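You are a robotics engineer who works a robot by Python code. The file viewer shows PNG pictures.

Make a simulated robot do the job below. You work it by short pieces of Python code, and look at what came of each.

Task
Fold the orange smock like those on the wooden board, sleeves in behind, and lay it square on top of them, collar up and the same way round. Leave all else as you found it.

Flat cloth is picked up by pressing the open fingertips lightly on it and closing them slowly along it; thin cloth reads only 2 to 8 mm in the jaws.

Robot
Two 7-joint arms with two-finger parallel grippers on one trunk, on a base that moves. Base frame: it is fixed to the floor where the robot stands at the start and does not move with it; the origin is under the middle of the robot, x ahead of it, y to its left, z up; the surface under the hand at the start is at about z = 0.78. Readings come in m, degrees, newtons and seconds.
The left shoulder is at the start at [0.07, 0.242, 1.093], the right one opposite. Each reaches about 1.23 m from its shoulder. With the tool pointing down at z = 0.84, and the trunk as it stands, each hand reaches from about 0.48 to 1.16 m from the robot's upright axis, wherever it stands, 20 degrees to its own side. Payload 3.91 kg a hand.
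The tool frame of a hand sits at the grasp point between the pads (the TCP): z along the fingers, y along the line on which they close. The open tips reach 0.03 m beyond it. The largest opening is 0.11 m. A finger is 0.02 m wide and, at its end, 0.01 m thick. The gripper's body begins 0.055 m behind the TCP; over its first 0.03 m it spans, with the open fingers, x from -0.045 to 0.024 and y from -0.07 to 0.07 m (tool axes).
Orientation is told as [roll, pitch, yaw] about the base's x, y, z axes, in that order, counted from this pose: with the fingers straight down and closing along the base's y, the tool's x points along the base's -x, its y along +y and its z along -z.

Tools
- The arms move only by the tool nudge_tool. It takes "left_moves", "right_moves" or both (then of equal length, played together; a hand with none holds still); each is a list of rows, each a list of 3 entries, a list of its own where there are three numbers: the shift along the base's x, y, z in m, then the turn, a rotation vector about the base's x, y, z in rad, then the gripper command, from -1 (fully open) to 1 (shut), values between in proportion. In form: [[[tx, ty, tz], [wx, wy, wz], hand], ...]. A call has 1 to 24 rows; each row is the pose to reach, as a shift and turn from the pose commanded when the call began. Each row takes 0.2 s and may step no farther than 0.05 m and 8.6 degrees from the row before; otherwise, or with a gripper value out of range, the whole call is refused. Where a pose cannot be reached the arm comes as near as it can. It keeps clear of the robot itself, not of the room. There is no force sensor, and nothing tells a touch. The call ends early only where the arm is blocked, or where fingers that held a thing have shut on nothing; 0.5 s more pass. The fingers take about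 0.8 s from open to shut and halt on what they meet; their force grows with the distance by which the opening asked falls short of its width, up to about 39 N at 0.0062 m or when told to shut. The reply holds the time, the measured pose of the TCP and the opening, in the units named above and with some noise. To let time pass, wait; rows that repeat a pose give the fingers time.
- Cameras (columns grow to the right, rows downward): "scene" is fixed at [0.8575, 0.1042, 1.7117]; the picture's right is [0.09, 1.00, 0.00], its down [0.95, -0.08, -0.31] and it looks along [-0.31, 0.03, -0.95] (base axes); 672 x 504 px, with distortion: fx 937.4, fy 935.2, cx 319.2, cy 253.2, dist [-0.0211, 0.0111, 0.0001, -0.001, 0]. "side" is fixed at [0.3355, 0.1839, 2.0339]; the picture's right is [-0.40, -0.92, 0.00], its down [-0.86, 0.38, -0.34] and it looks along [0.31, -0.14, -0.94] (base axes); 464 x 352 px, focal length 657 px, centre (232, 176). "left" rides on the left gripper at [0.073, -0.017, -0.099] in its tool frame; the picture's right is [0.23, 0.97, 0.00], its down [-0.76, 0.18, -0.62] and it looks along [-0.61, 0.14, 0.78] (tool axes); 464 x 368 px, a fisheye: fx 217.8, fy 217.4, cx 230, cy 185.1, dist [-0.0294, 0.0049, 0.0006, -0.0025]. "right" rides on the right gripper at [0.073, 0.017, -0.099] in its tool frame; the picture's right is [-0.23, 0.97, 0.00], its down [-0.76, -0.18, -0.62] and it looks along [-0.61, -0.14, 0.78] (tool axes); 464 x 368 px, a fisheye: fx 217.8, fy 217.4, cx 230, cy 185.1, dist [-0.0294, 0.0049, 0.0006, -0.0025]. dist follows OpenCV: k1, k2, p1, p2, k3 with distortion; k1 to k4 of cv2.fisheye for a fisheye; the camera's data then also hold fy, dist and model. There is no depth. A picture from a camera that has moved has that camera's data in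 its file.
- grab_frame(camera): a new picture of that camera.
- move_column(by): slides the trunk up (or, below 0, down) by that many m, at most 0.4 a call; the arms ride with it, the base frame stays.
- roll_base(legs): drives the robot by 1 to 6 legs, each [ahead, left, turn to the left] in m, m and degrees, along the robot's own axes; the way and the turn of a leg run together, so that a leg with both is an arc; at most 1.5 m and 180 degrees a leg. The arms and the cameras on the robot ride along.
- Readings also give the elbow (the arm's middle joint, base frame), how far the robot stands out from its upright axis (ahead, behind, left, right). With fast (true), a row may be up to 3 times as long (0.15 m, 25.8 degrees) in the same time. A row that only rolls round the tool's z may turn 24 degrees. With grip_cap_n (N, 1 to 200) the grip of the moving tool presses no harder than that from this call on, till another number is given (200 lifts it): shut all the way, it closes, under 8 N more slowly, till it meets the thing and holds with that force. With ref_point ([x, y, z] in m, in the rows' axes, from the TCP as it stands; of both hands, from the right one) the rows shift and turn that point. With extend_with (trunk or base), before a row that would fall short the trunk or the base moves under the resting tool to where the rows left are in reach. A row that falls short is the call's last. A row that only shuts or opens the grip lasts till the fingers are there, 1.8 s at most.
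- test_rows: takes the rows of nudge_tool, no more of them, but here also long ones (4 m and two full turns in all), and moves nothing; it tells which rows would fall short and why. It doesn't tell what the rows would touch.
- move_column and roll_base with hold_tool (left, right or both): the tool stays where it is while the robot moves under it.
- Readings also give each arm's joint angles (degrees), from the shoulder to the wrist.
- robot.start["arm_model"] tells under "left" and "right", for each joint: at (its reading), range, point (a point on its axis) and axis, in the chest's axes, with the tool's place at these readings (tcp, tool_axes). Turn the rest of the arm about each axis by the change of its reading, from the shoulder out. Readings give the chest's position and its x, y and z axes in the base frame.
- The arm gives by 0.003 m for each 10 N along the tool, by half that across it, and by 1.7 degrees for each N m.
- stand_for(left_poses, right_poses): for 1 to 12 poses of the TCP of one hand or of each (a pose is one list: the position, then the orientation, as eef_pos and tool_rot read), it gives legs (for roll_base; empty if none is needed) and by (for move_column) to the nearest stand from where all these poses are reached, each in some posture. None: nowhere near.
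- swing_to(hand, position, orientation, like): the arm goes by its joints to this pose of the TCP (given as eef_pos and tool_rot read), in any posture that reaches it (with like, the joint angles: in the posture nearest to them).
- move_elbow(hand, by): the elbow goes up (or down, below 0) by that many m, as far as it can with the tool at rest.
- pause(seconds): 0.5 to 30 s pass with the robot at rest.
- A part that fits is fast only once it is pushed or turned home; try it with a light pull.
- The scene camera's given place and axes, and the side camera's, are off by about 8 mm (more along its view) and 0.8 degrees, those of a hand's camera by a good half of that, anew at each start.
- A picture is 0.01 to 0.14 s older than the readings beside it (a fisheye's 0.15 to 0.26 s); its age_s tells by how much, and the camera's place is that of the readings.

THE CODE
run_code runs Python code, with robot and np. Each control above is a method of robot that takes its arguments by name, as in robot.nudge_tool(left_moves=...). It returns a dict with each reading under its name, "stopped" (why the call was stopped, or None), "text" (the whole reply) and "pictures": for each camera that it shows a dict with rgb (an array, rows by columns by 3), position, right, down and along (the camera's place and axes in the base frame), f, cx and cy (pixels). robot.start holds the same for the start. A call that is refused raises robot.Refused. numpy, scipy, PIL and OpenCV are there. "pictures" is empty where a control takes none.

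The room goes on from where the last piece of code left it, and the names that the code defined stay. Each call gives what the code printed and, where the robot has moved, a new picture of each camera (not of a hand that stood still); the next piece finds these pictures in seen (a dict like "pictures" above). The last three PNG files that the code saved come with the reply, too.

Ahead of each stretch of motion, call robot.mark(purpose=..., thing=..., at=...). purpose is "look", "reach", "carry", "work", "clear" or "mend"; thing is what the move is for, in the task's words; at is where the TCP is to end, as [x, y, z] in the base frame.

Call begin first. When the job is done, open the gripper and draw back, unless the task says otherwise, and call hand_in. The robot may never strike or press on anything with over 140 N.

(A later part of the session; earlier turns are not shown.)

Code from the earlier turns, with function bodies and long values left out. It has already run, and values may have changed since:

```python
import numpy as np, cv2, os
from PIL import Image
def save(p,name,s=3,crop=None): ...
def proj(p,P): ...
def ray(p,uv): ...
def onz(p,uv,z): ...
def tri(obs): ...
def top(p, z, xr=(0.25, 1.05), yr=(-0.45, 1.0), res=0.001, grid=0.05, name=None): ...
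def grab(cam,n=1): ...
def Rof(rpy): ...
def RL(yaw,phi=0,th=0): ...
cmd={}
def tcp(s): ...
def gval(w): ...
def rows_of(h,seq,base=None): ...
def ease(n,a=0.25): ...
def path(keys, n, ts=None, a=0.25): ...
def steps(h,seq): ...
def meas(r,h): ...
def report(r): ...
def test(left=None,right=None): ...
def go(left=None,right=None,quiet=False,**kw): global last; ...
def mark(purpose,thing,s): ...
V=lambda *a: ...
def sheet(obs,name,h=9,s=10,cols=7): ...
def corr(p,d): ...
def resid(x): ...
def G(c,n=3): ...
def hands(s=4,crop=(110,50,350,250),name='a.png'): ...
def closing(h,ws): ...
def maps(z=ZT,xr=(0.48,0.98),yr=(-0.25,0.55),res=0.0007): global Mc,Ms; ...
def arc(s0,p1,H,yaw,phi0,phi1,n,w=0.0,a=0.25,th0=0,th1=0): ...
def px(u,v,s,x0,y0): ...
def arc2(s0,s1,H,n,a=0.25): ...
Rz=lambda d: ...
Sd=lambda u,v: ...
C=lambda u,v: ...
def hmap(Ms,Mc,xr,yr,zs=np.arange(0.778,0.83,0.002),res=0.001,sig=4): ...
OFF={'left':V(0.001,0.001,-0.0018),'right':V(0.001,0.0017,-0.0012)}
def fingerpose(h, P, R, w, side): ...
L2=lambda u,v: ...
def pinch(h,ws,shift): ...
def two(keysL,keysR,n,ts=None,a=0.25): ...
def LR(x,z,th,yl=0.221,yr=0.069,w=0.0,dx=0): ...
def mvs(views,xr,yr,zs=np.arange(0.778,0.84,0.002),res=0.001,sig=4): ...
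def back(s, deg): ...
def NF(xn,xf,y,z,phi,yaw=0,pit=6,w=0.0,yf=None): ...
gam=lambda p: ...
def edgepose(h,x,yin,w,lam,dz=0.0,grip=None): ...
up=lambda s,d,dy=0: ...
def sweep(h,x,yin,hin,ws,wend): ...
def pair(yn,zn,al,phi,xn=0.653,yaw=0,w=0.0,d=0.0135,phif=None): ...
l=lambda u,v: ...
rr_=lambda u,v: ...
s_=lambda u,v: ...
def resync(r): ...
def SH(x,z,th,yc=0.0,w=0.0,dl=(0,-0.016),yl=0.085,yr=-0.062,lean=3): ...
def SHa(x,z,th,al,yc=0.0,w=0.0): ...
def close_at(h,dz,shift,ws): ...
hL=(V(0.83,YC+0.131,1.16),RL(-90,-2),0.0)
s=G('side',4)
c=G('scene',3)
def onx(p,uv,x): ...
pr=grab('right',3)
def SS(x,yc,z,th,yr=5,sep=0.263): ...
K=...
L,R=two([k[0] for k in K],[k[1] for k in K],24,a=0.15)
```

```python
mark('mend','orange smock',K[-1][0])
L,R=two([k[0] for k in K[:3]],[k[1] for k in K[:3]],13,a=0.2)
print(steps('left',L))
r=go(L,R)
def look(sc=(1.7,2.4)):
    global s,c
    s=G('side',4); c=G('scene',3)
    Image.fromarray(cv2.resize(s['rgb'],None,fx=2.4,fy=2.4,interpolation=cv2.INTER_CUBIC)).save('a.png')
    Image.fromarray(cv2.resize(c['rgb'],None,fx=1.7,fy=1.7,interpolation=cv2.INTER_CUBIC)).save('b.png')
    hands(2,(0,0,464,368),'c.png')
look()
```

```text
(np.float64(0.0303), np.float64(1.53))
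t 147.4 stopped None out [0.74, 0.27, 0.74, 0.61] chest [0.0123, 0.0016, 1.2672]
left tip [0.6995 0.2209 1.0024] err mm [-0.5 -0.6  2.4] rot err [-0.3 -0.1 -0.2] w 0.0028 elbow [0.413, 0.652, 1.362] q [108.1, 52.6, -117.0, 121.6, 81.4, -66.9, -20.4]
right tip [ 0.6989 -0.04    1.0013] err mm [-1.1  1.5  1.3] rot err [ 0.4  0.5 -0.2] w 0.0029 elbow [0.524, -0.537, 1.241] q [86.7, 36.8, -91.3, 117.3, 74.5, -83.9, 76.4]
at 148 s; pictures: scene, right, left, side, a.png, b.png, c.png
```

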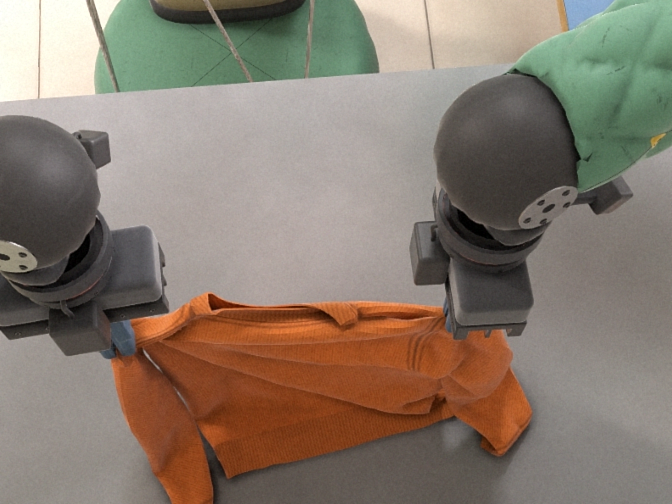

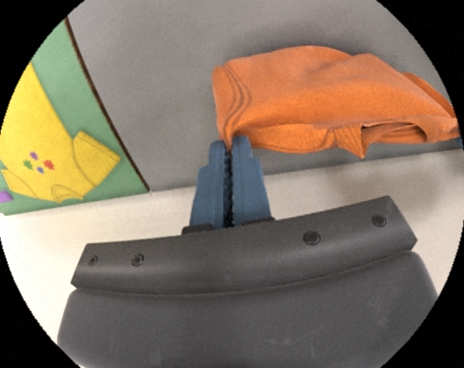

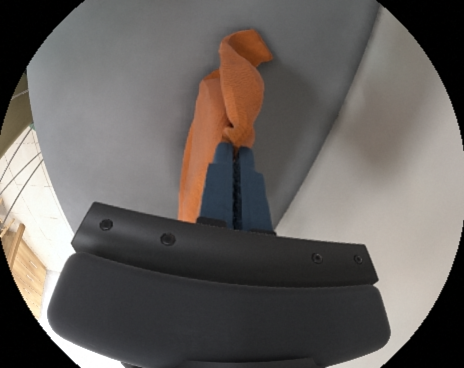

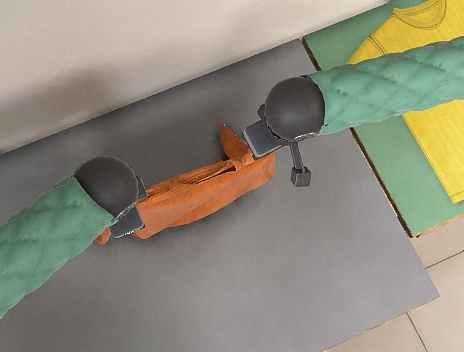

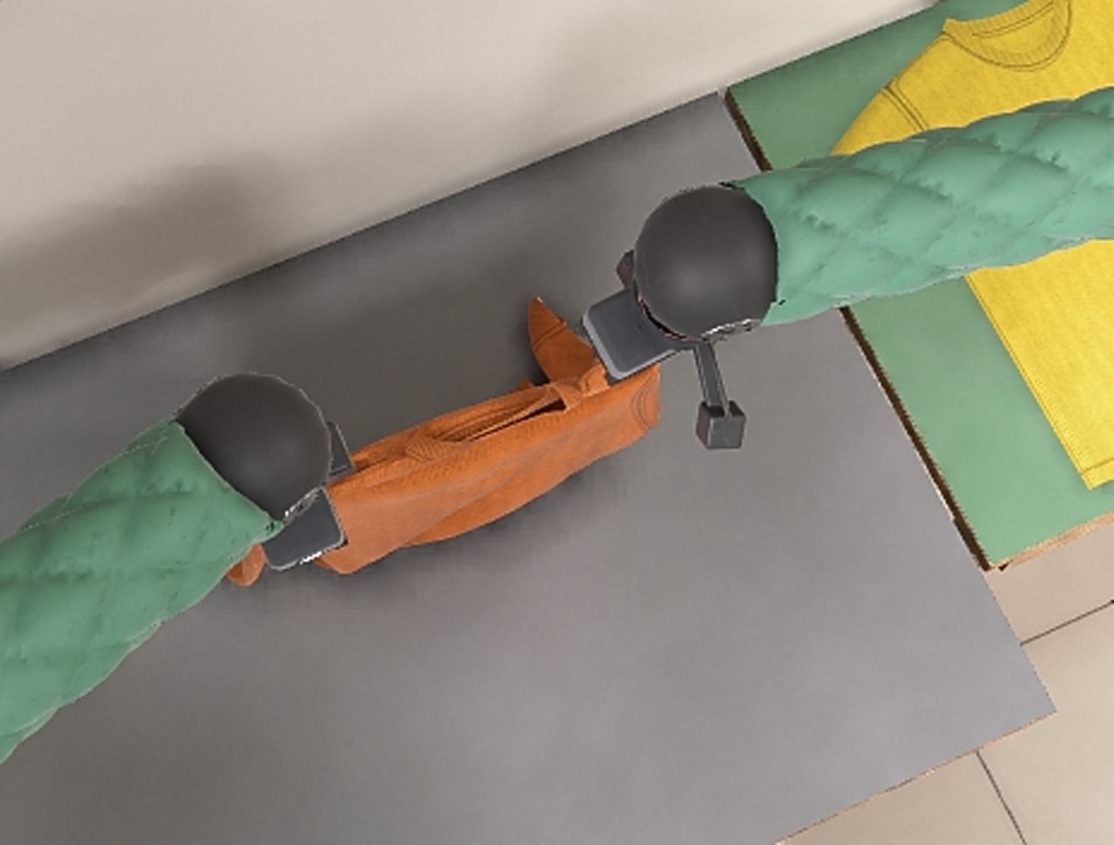

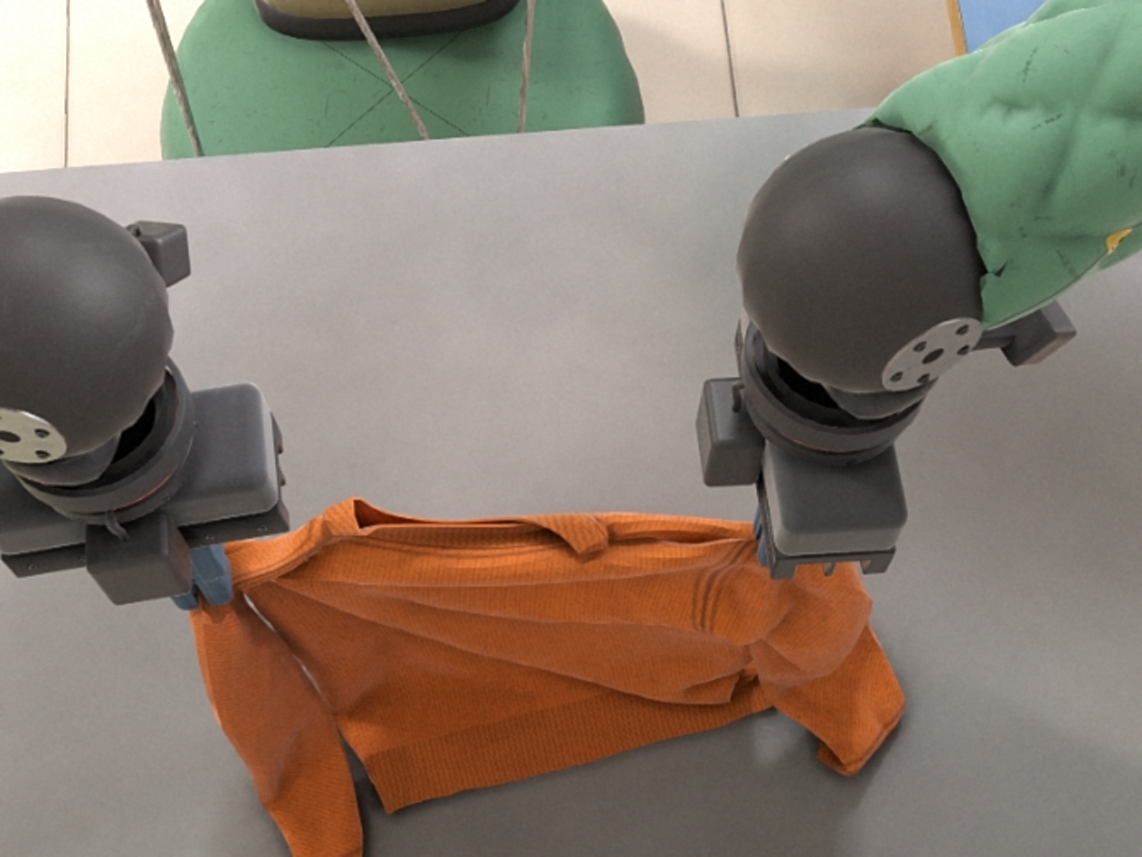

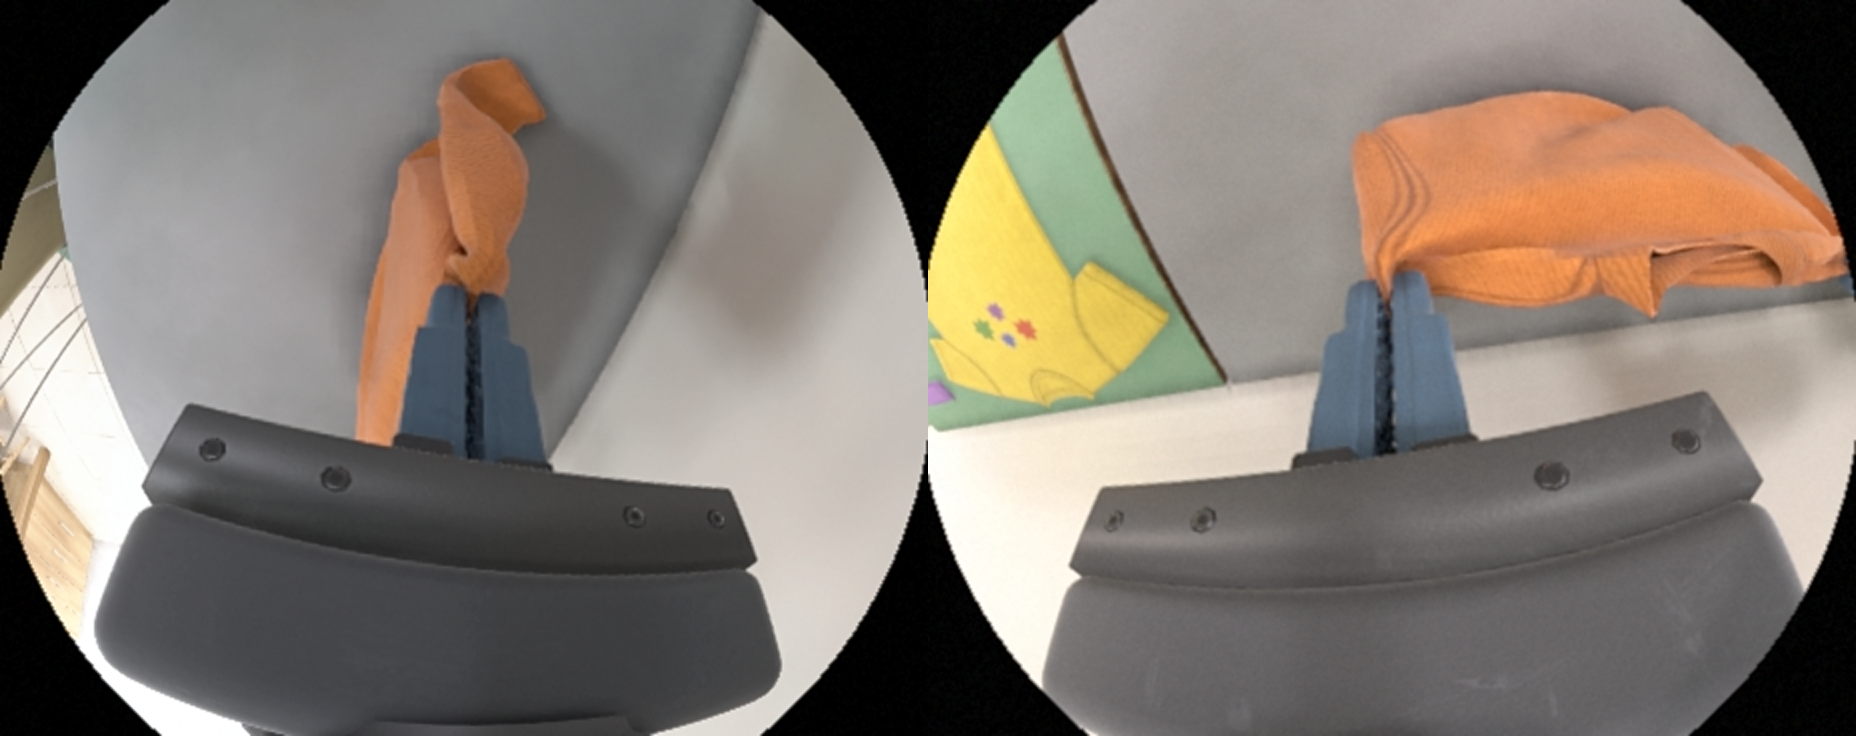

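```python
for uv in [(388,812),(775,707)]: print(np.round(onz(c,np.array(uv)/1.7,0.782),3))
K=[SS(0.61,0.095,0.96,-18),SS(0.525,0.095,0.885,-25),SS(0.445,0.095,0.795,-30)]
L,R=two([k[0] for k in K],[k[1] for k in K],15,a=0.2)
print(steps('left',L)); t=test(L,R); print(t)
if 'every row' in t:
    mark('mend','orange smock',K[-1][0]); r=go(L,R); look()
```

```text
[0.788 0.015 0.782]
[0.747 0.241 0.782]
(np.float64(0.0275), np.float64(1.62))
left hand would fall short: row 11, 12, 13, 14, 15 (row 11: joint 4 at its end (1 is at the shoulder); short by 0.019 m and 1.0 degrees; the last pose is in reach with the trunk moved by 0.05 m; with extend_with the robot looks for a place from which the rows are in reach)
at 148 s; pictures: scene, side
```

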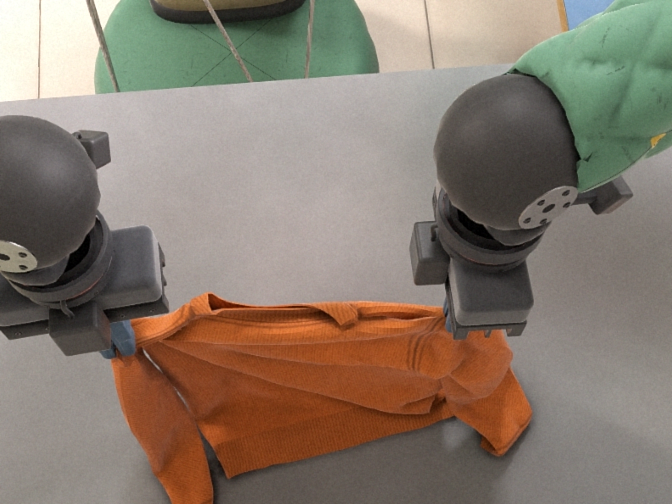

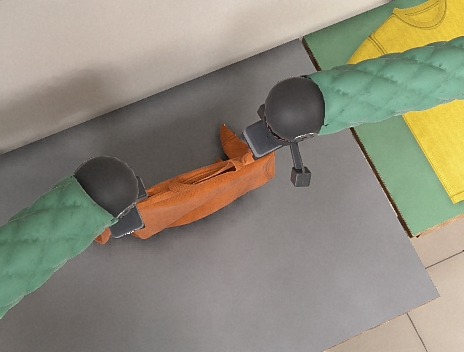

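```python
for th,xe in [(-20,0.425),(-15,0.425),(-10,0.425),(-5,0.425)]:
    K=[SS(0.60,0.095,0.96,-12),SS(0.51,0.095,0.885,max(th,-12)),SS(xe,0.095,0.795,th)]
    L,R=two([k[0] for k in K],[k[1] for k in K],15,a=0.2)
    print(th,xe,test(L,R)[:260])
for x in (0.40,0.42):
  for th in (0,10,-10):
    a=(V(x,0.095+0.068,0.785),RL(-90,-4,th),0.03); b=(V(x,0.095-0.068,0.785),RL(90,4,th),0.03)
    print(x,th,test([a],[b])[:250])
print(robot.start['arm_model']['left'])
```

```text
-20 0.425 left hand would fall short: row 12, 13, 14, 15 (row 12: joint 4 at its end (1 is at the shoulder); short by 0.007 m and 1.0 degrees; the last pose is in reach with the trunk moved by 0.05 m; with extend_with the robot looks for a place from which the rows are 
-15 0.425 every row is in reach
-10 0.425 every row is in reach
-5 0.425 every row is in reach
0.4 0 every row is in reach
0.4 10 every row is in reach
0.4 -10 every row is in reach
0.42 0 every row is in reach
0.42 10 every row is in reach
0.42 -10 every row is in reach
{'at': [89.92, 78.32, -79.87, 120.26, 94.7, -98.42, 42.23], 'range': [[-66.0, 170.0], [-23.0, 147.0], [-147.0, 147.0], [2.0, 144.0], [-164.0, 164.0], [-115.0, 115.0], [-172.0, 172.0]], 'point': [[0.0602, 0.1538, 0.0016], [0.0602, 0.2404, 0.0018], [0.0931, 0.3993, 0.0023], [0.2054, 0.7626, 0.0104], [0.3465, 0.6839, 0.0388], [0.5941, 0.4579, 0.0918], [0.595, 0.4581, 0.0369]], 'axis': [[0.0, -1.0, -0.0019], [-0.0075, -0.0019, 1.0], [-0.2024, -0.9793, -0.0034], [0.1796, -0.0337, -0.9832], [-0.7296, 0.6658, -0.1561], [-0.6724, -0.7401, -0.0142], [-0.0168, -0.0039, 0.9999]], 'slides': [False, False, False, False, False, False, False], 'tcp': [0.5973, 0.4586, -0.0981], 'tool_axes': [[-0.9999, 0.0005, -0.0168], [0.0005, 1.0, 0.0039], [0.0168, 0.0039, -0.9999]]}
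at 148 s; pictures: scene, side
```

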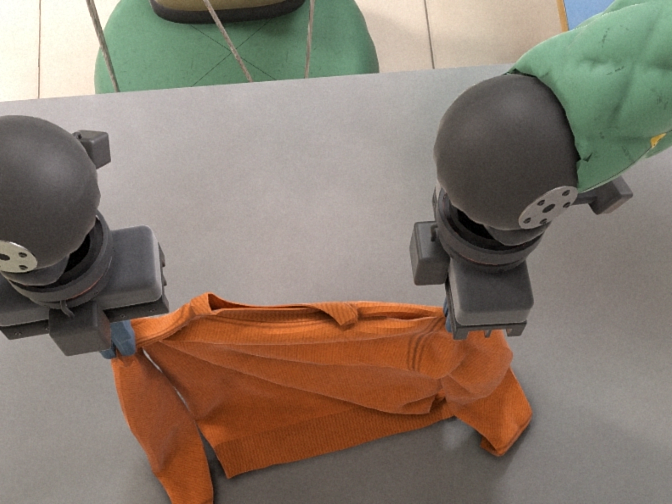

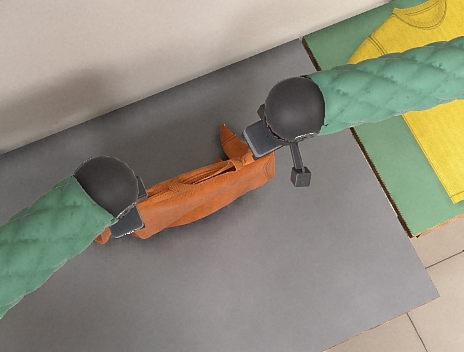

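```python
K=[SS(0.595,0.10,0.955,-12),SS(0.505,0.105,0.88,-12),SS(0.425,0.108,0.797,-14)]
L,R=two([k[0] for k in K],[k[1] for k in K],15,a=0.2)
t=test(L,R); print(t)
if 'every row' in t:
    mark('mend','orange smock',K[-1][0]); r=go(L,R); maps(0.782,(0.34,0.88),(-0.2,0.45)); hands(2,(0,0,464,368),'c.png')
```

```text
every row is in reach
t 151.4 stopped None out [0.61, 0.27, 0.8, 0.6] chest [0.0093, 0.0021, 1.2682]
left tip [0.4253 0.2387 0.7983] err mm [ 0.3 -0.8  1.3] rot err [-0.3  0.1 -0.1] w 0.0027 elbow [0.337, 0.71, 1.201] q [80.1, 62.8, -123.9, 144.6, 35.5, -69.3, 5.0]
right tip [ 0.4245 -0.023   0.7993] err mm [-0.5  0.5  2.3] rot err [ 0.3  0.1 -0.2] w 0.0029 elbow [0.504, -0.509, 1.083] q [68.3, 33.2, -108.5, 138.3, 40.9, -87.5, 105.8]
at 151 s; pictures: scene, right, left, side, a.png, b.png, c.png
```

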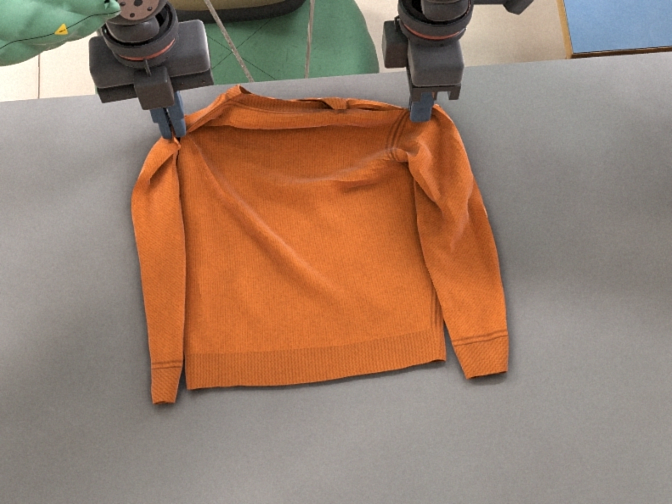

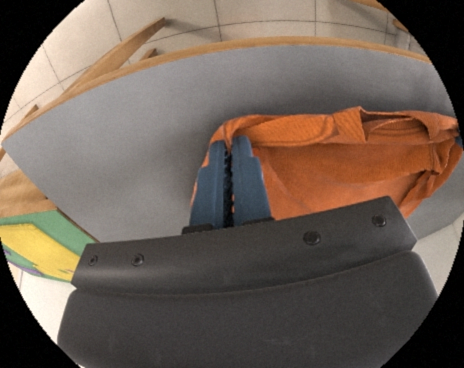

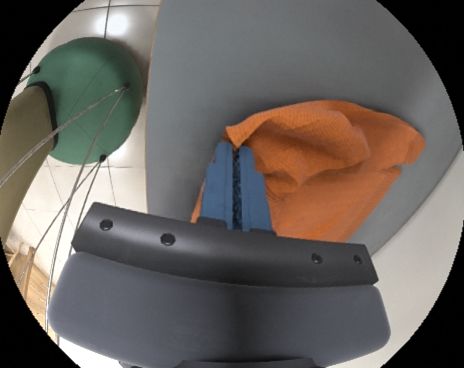

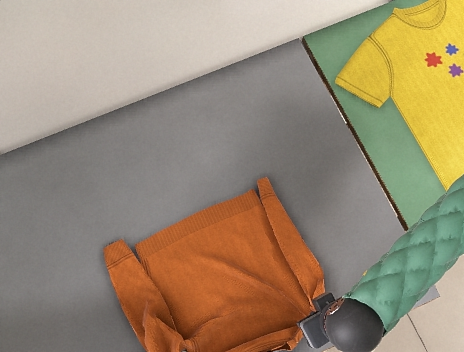

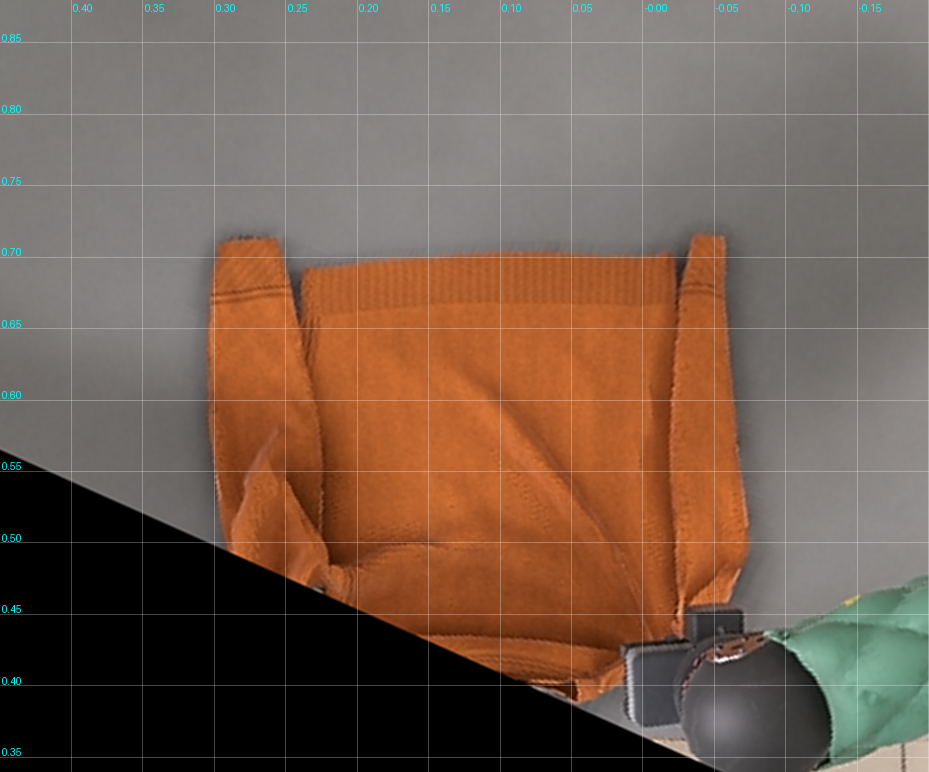

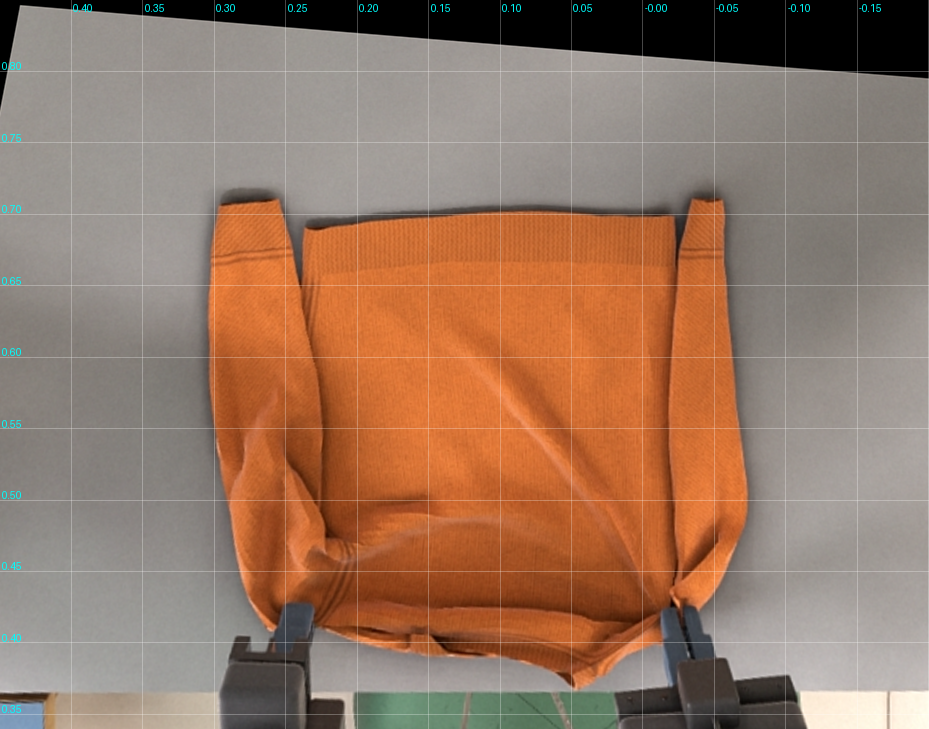

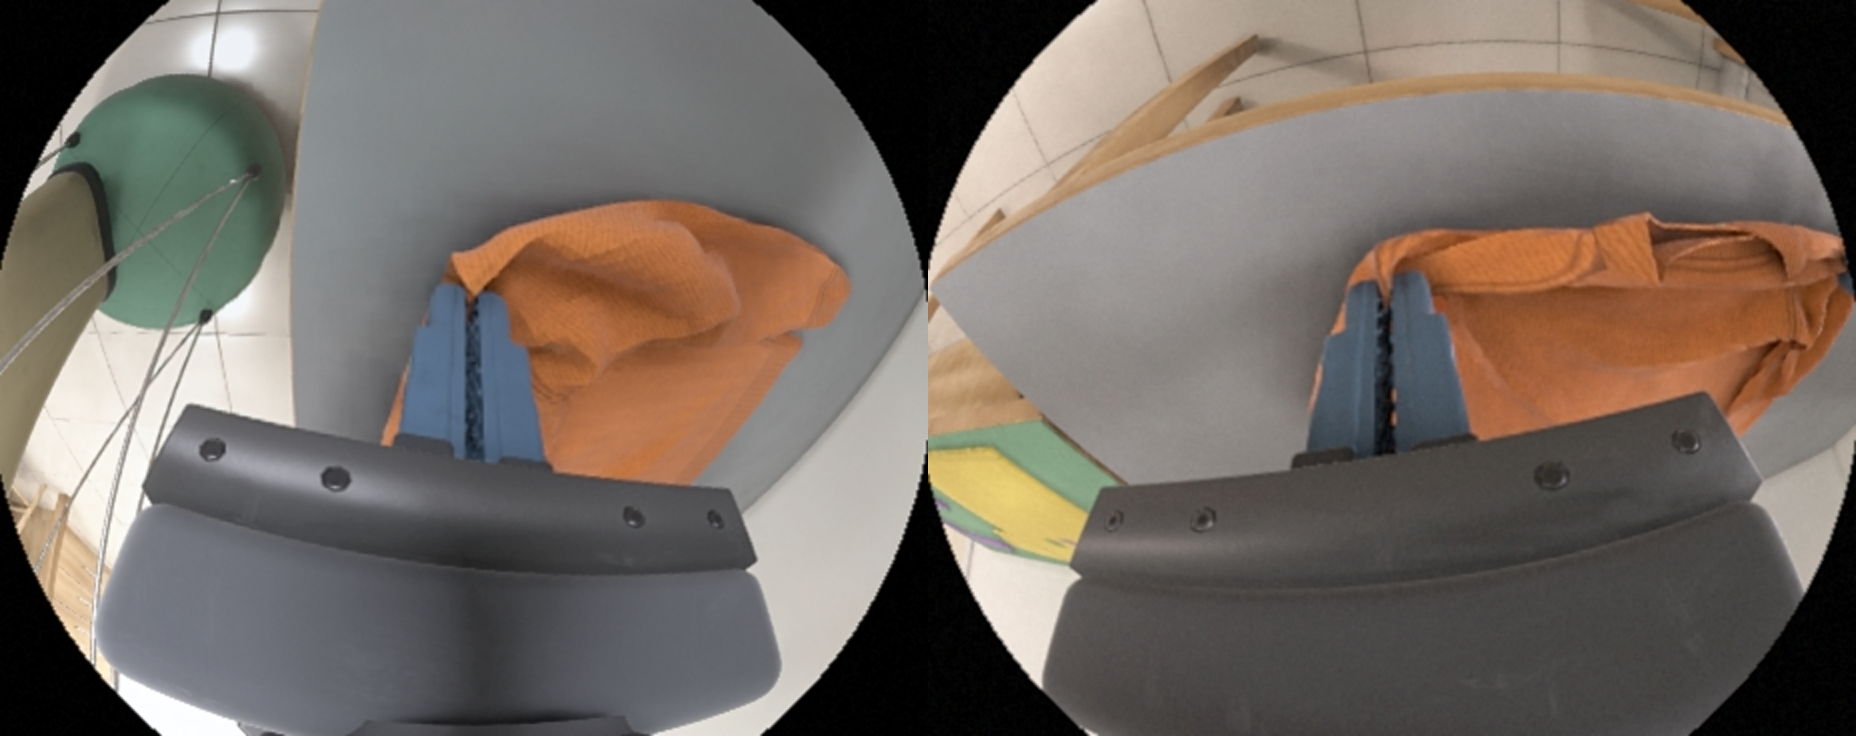

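```python
c=G('scene',6); pr=grab('right',5); pl=grab('left',5)
def crop(p,box,s,name,g=0.85):
    im=p['rgb'][box[1]:box[3],box[0]:box[2]]
    im=cv2.resize(np.clip((im/255.)**g*255,0,255).astype(np.uint8),None,fx=s,fy=s,interpolation=cv2.INTER_CUBIC)
    if name: Image.fromarray(im).save(name)
    return im
crop(c,(110,60,520,260),4,'a.png'); crop(pr,(180,80,464,240),5,'b.png'); crop(pl,(170,70,440,250),5,'c.png')
print(tri([(c,(240,86)),(pr,(361,107))]))
```

```text
(array([0.3852164 , 0.05332758, 0.81470484]), [array([ 2. , -1.8]), array([-4.3,  1.6])])
at 151 s; pictures: a.png, b.png, c.png
```

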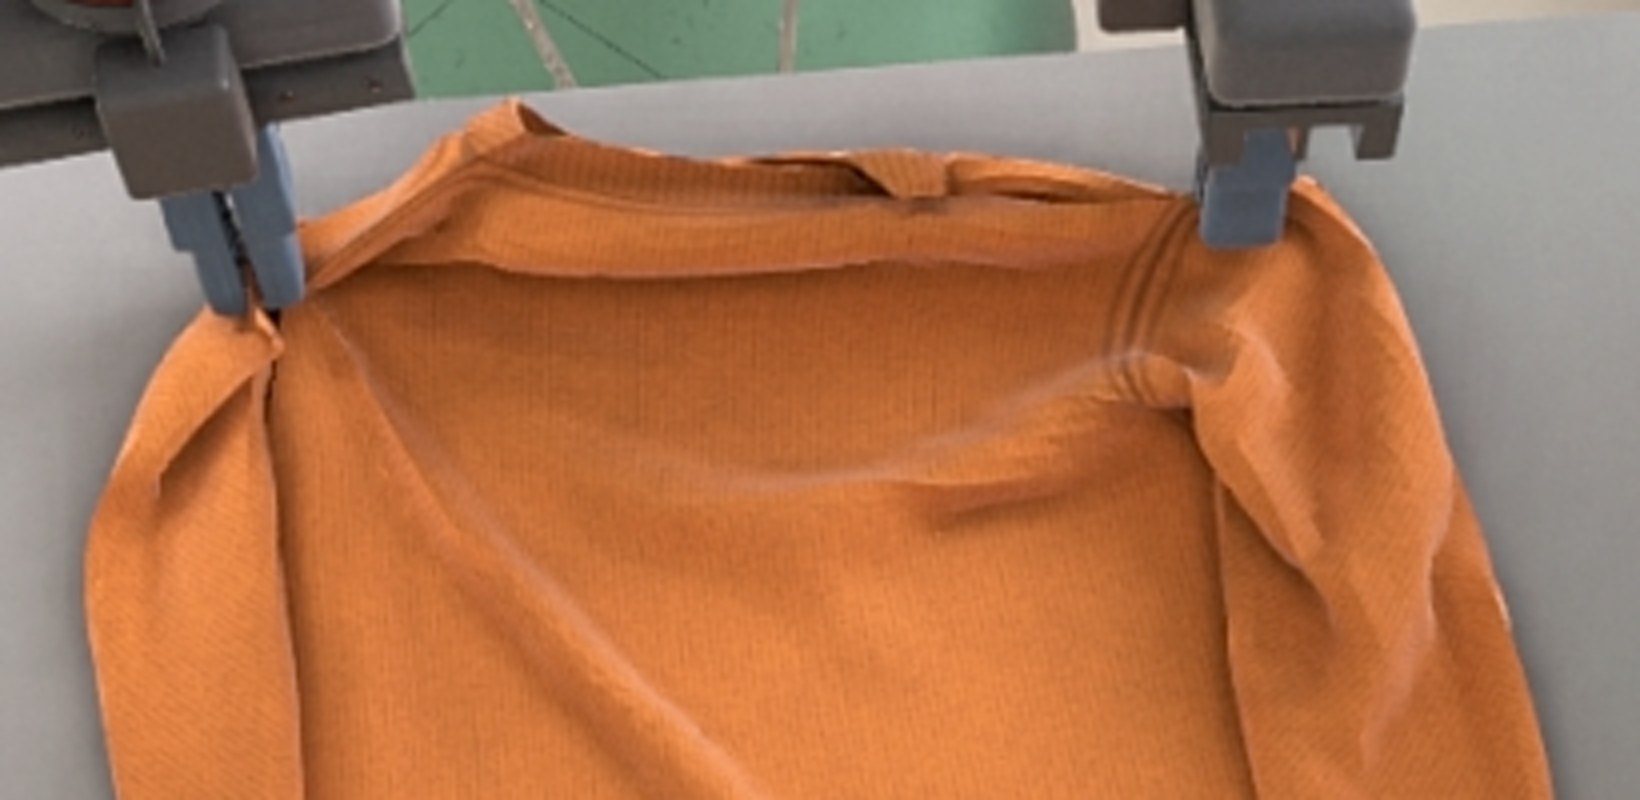

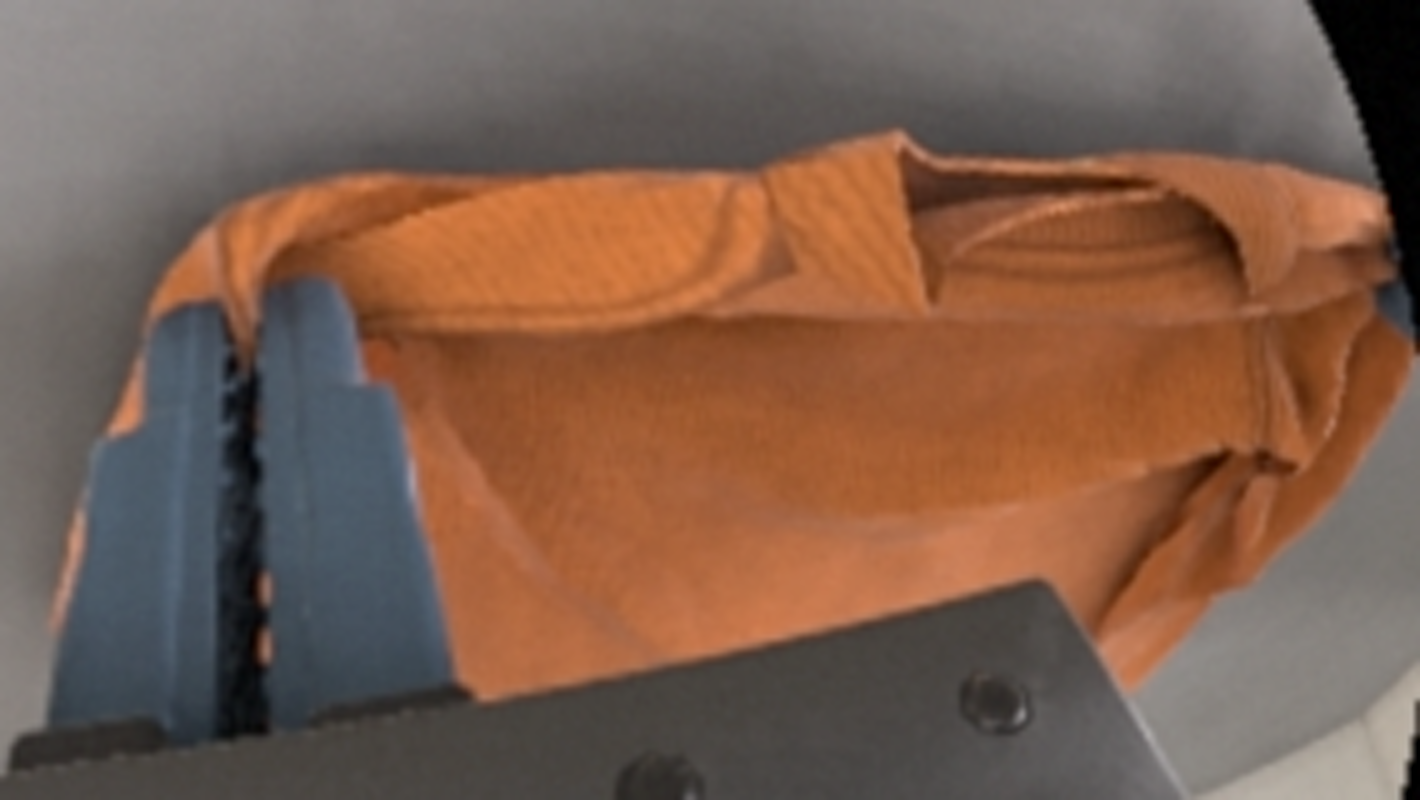

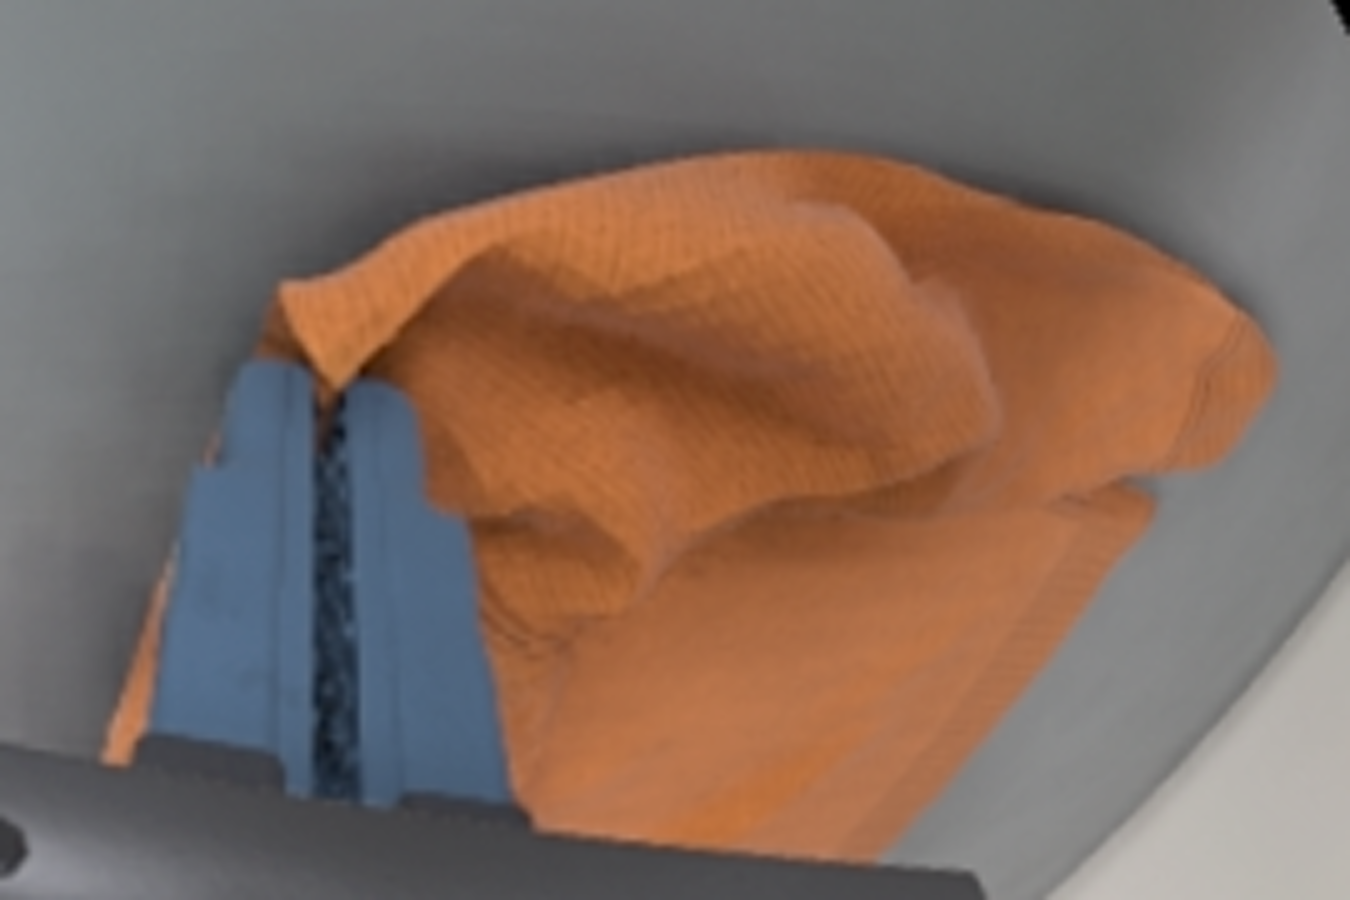

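```python
l0,r0=cmd['left'],cmd['right']
oL=(l0[0]+V(-0.004,0,0.004),l0[1],0.02); oR=(r0[0]+V(-0.004,0,0.004),r0[1],0.02)
pL=(V(0.672,0.200,0.7815)+OFF['left'],RL(-90,0),0.036); pR=(V(0.677,0.015,0.7815)+OFF['right'],RL(90,0),0.036)
mL=(V(0.44,0.235,0.86),RL(-90,-1,-10),0.03); mR=(V(0.44,-0.02,0.86),RL(25,1,-10),0.03)
m2L=(V(0.58,0.212,0.875),RL(-90,0,-3),0.036); m2R=(V(0.58,0.0,0.875),RL(65,0,-3),0.036)
A=[oL,oL]; B=[oR,oR]
L=A+path([oL,mL,m2L,up(pL,0.03)],15,ts=[0,3.5,9,14]); R=B+path([oR,mR,m2R,up(pR,0.03)],15,ts=[0,3.5,9,14])
print(steps('left',L),steps('right',R)); t=test(L,R); print(t)
```

```text
(np.float64(0.0372), np.float64(1.49)) (np.float64(0.0371), np.float64(8.53))
left hand would fall short: row 1, 2, 3, 4, 5, 6, 7 (row 1: joint 4 at its end (1 is at the shoulder); short by 0.007 m and 0.0 degrees; another posture of the arm reaches the last pose; with extend_with the robot looks for a place from which the rows are in reach)
at 151 s; pictures: scene, side
```

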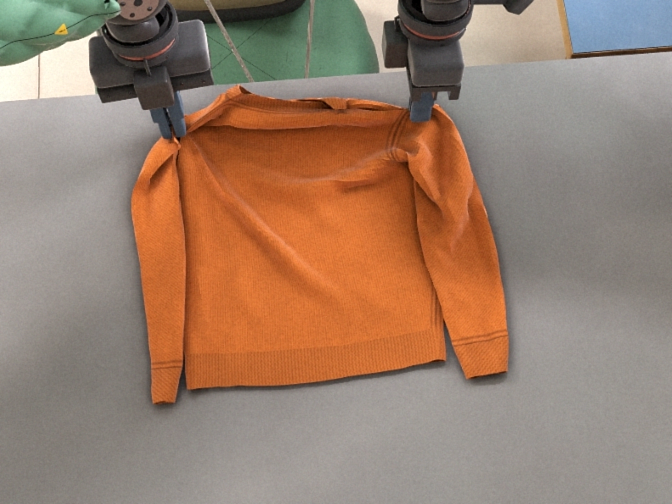

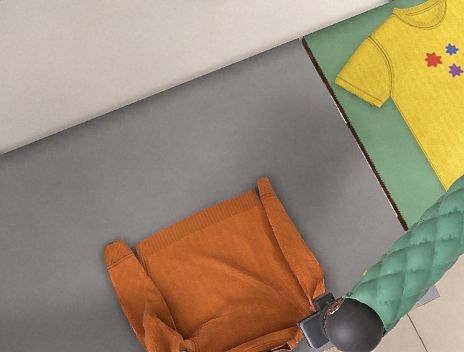

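```python
oL=(l0[0]+V(-0.003,0,0.002),RL(-90,-2,-9),0.02); oR=(r0[0]+V(-0.003,0,0.002),RL(5,2,-10),0.02)
o2L=(l0[0]+V(-0.005,0,0.006),RL(-90,-2,-5),0.022); o2R=(r0[0]+V(-0.005,0,0.006),RL(5,2,-6),0.022)
mL=(V(0.435,0.235,0.86),RL(-90,-1,2),0.03); mR=(V(0.435,-0.02,0.86),RL(22,1,0),0.03)
m2L=(V(0.58,0.212,0.875),RL(-90,0,0),0.036); m2R=(V(0.58,0.0,0.875),RL(62,0,0),0.036)
L=[oL,o2L]+path([o2L,mL,m2L,up(pL,0.03)],16,ts=[0,3.5,9,14]); R=[oR,o2R]+path([o2R,mR,m2R,up(pR,0.03)],16,ts=[0,3.5,9,14])
print(steps('left',L),steps('right',R)); t=test(L,R); print(t)
if 'every row' in t:
    mark('mend','orange smock',up(pL,0.03)); r=go(L,R); maps(0.782,(0.30,0.88),(-0.2,0.45)); hands(2,(0,0,464,368),'c.png')
```

```text
(np.float64(0.0357), np.float64(5.0)) (np.float64(0.0357), np.float64(7.89))
every row is in reach
t 156.2 stopped None out [0.73, 0.27, 0.7, 0.53] chest [0.013, 0.0018, 1.2688]
left tip [0.6718 0.1999 0.8115] err mm [-1.2 -1.1  1.8] rot err [-0.1  0.1 -0. ] w 0.0347 elbow [0.467, 0.611, 1.247] q [89.0, 46.4, -115.5, 113.1, 77.9, -66.1, -20.5]
right tip [0.6775 0.0151 0.8112] err mm [-0.5 -1.6  0.9] rot err [-0.1  0.1 -0.2] w 0.0353 elbow [0.564, -0.451, 1.193] q [82.3, 26.4, -106.4, 105.5, 77.1, -72.9, -7.8]
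at 156 s; pictures: scene, right, left, side, a.png, b.png, c.png
```

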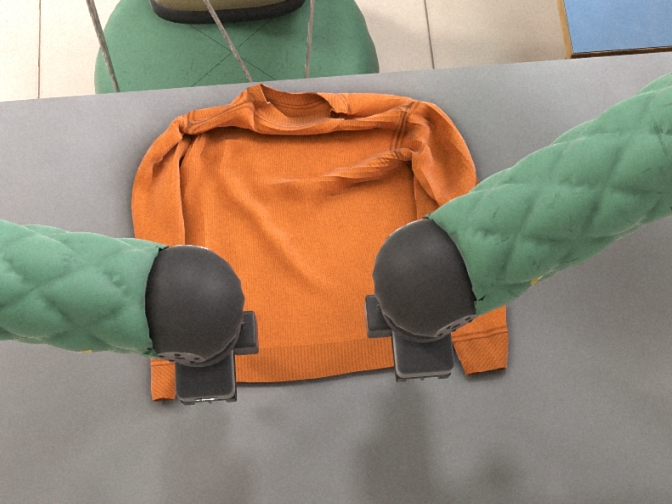

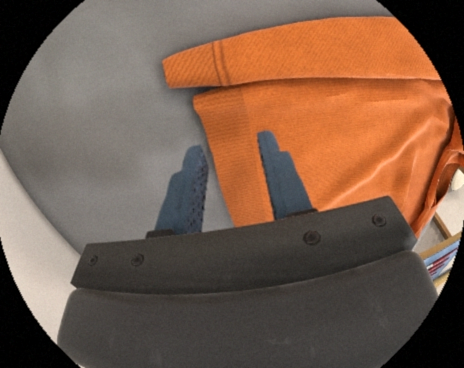

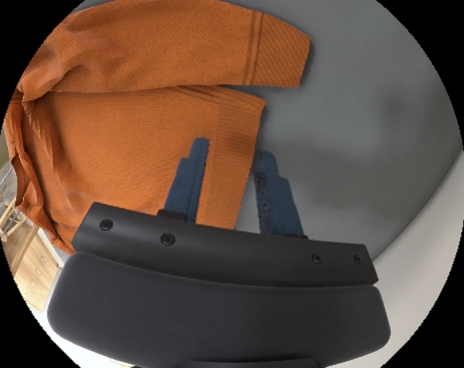

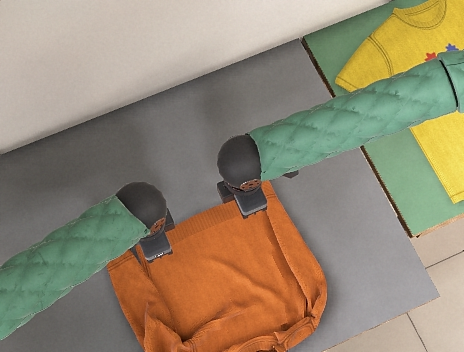

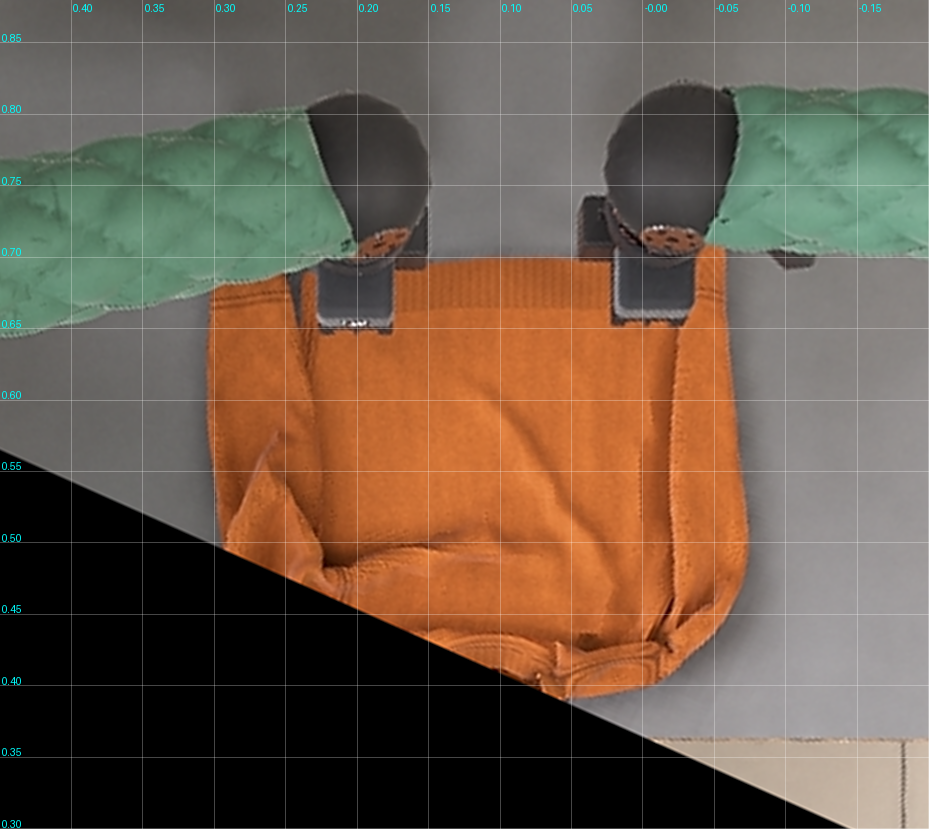

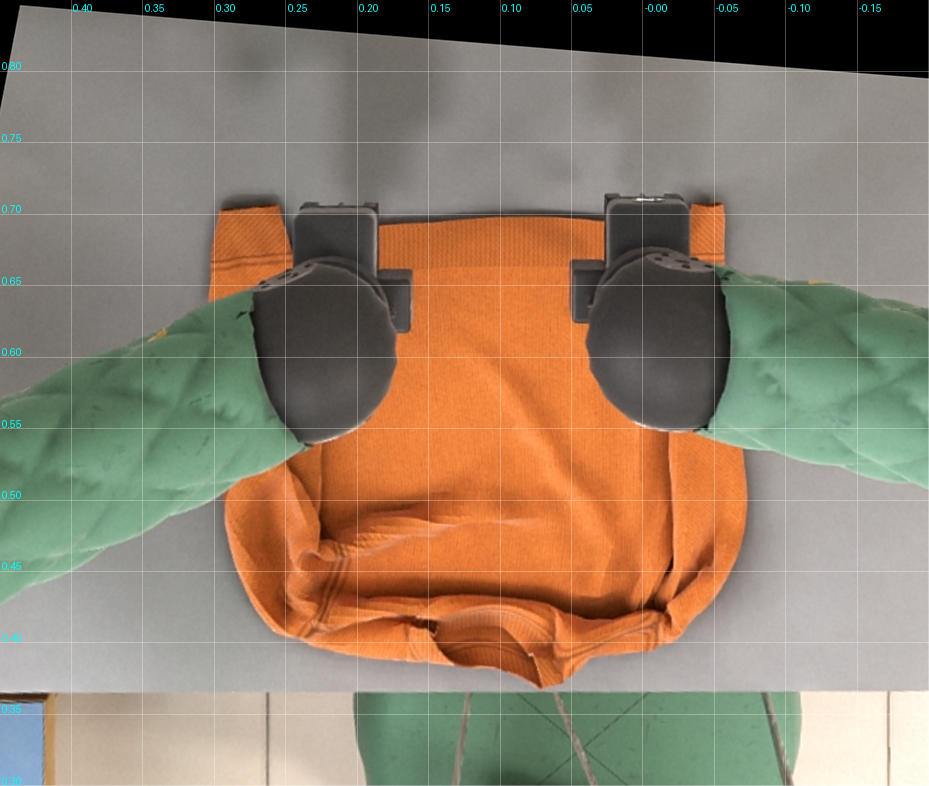

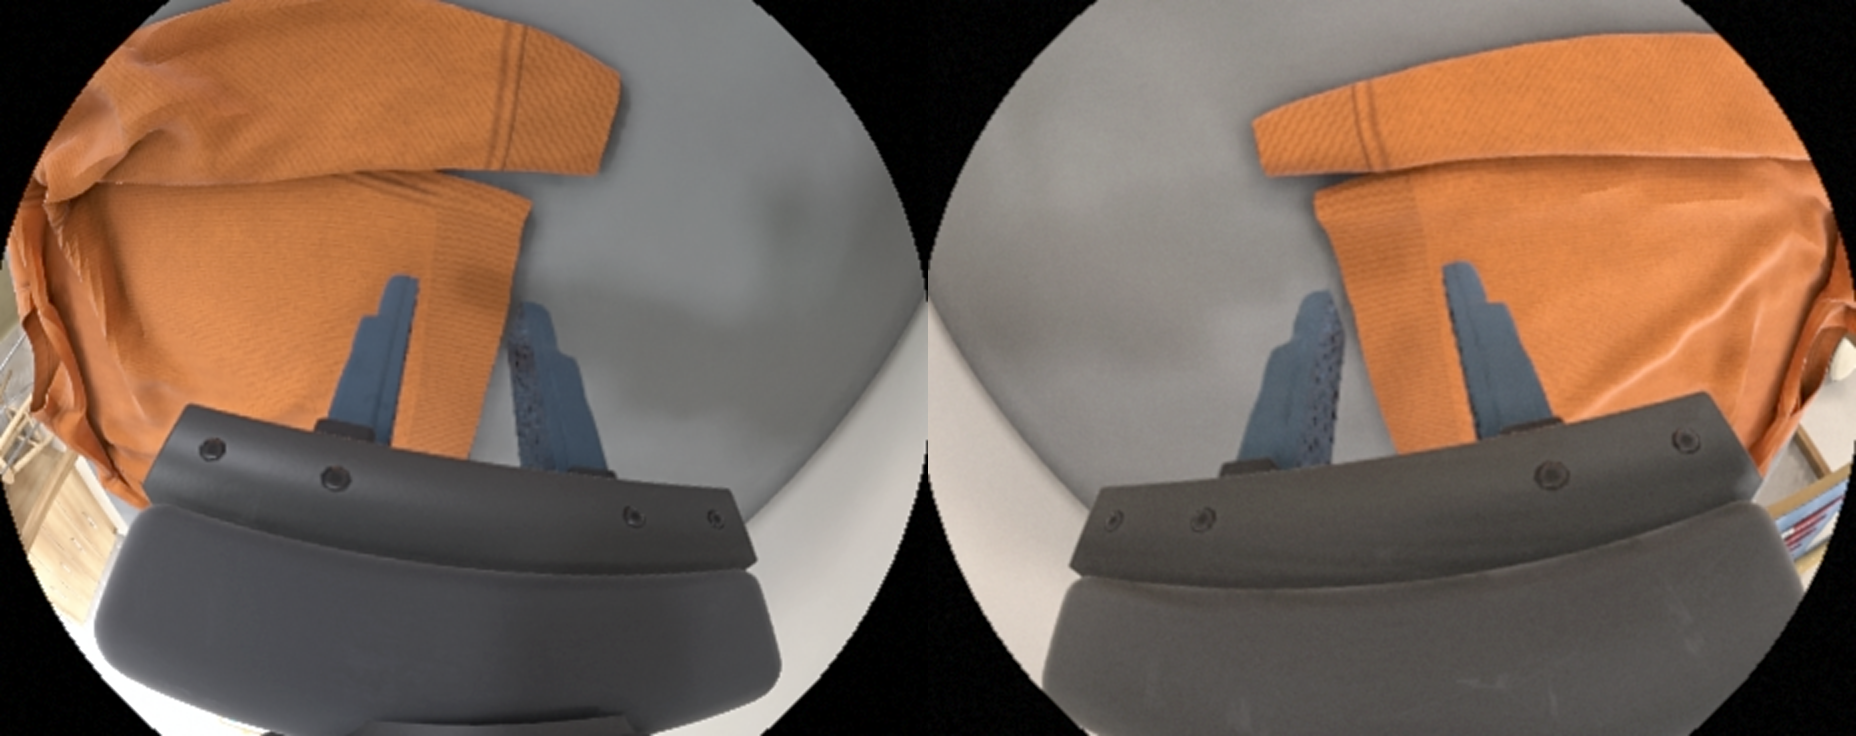

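```python
pL=(V(0.668,0.202,0.7812)+OFF['left'],RL(-90,0),0.036); pR=(V(0.672,0.015,0.7812)+OFF['right'],RL(90,0),0.036)
L,R=two([pL],[pR],4)
ws=[0.030,0.024,0.018,0.012,0.006,0.0]
L+=[(pL[0]+V(0.014*(0.036-w)/0.036,0,0),pL[1],w) for w in ws]; R+=[(pR[0]+V(0.014*(0.036-w)/0.036,0,0),pR[1],w) for w in ws]
L+=[up(L[-1],0.0005)]; R+=[up(R[-1],0.0005)]
mark('mend','orange smock',L[-1]); r=go(L,R)
hands(3,(100,60,360,260),'c.png')
```

```text
t 158.9 stopped None out [0.74, 0.27, 0.7, 0.53] chest [0.0119, 0.0019, 1.2673]
left tip [0.6816 0.2023 0.7828] err mm [-1.4 -0.7  2.9] rot err [-0.2 -0.1  0.2] w 0.0021 elbow [0.473, 0.604, 1.232] q [87.3, 45.3, -116.2, 110.3, 77.0, -64.1, -21.3]
right tip [0.6855 0.0154 0.7828] err mm [-1.5 -1.3  2.3] rot err [ 0.1  0.4 -0.2] w 0.0021 elbow [0.565, -0.445, 1.178] q [80.9, 25.6, -107.4, 102.7, 76.6, -71.2, -9.3]
at 159 s; pictures: scene, right, left, side, c.png
```

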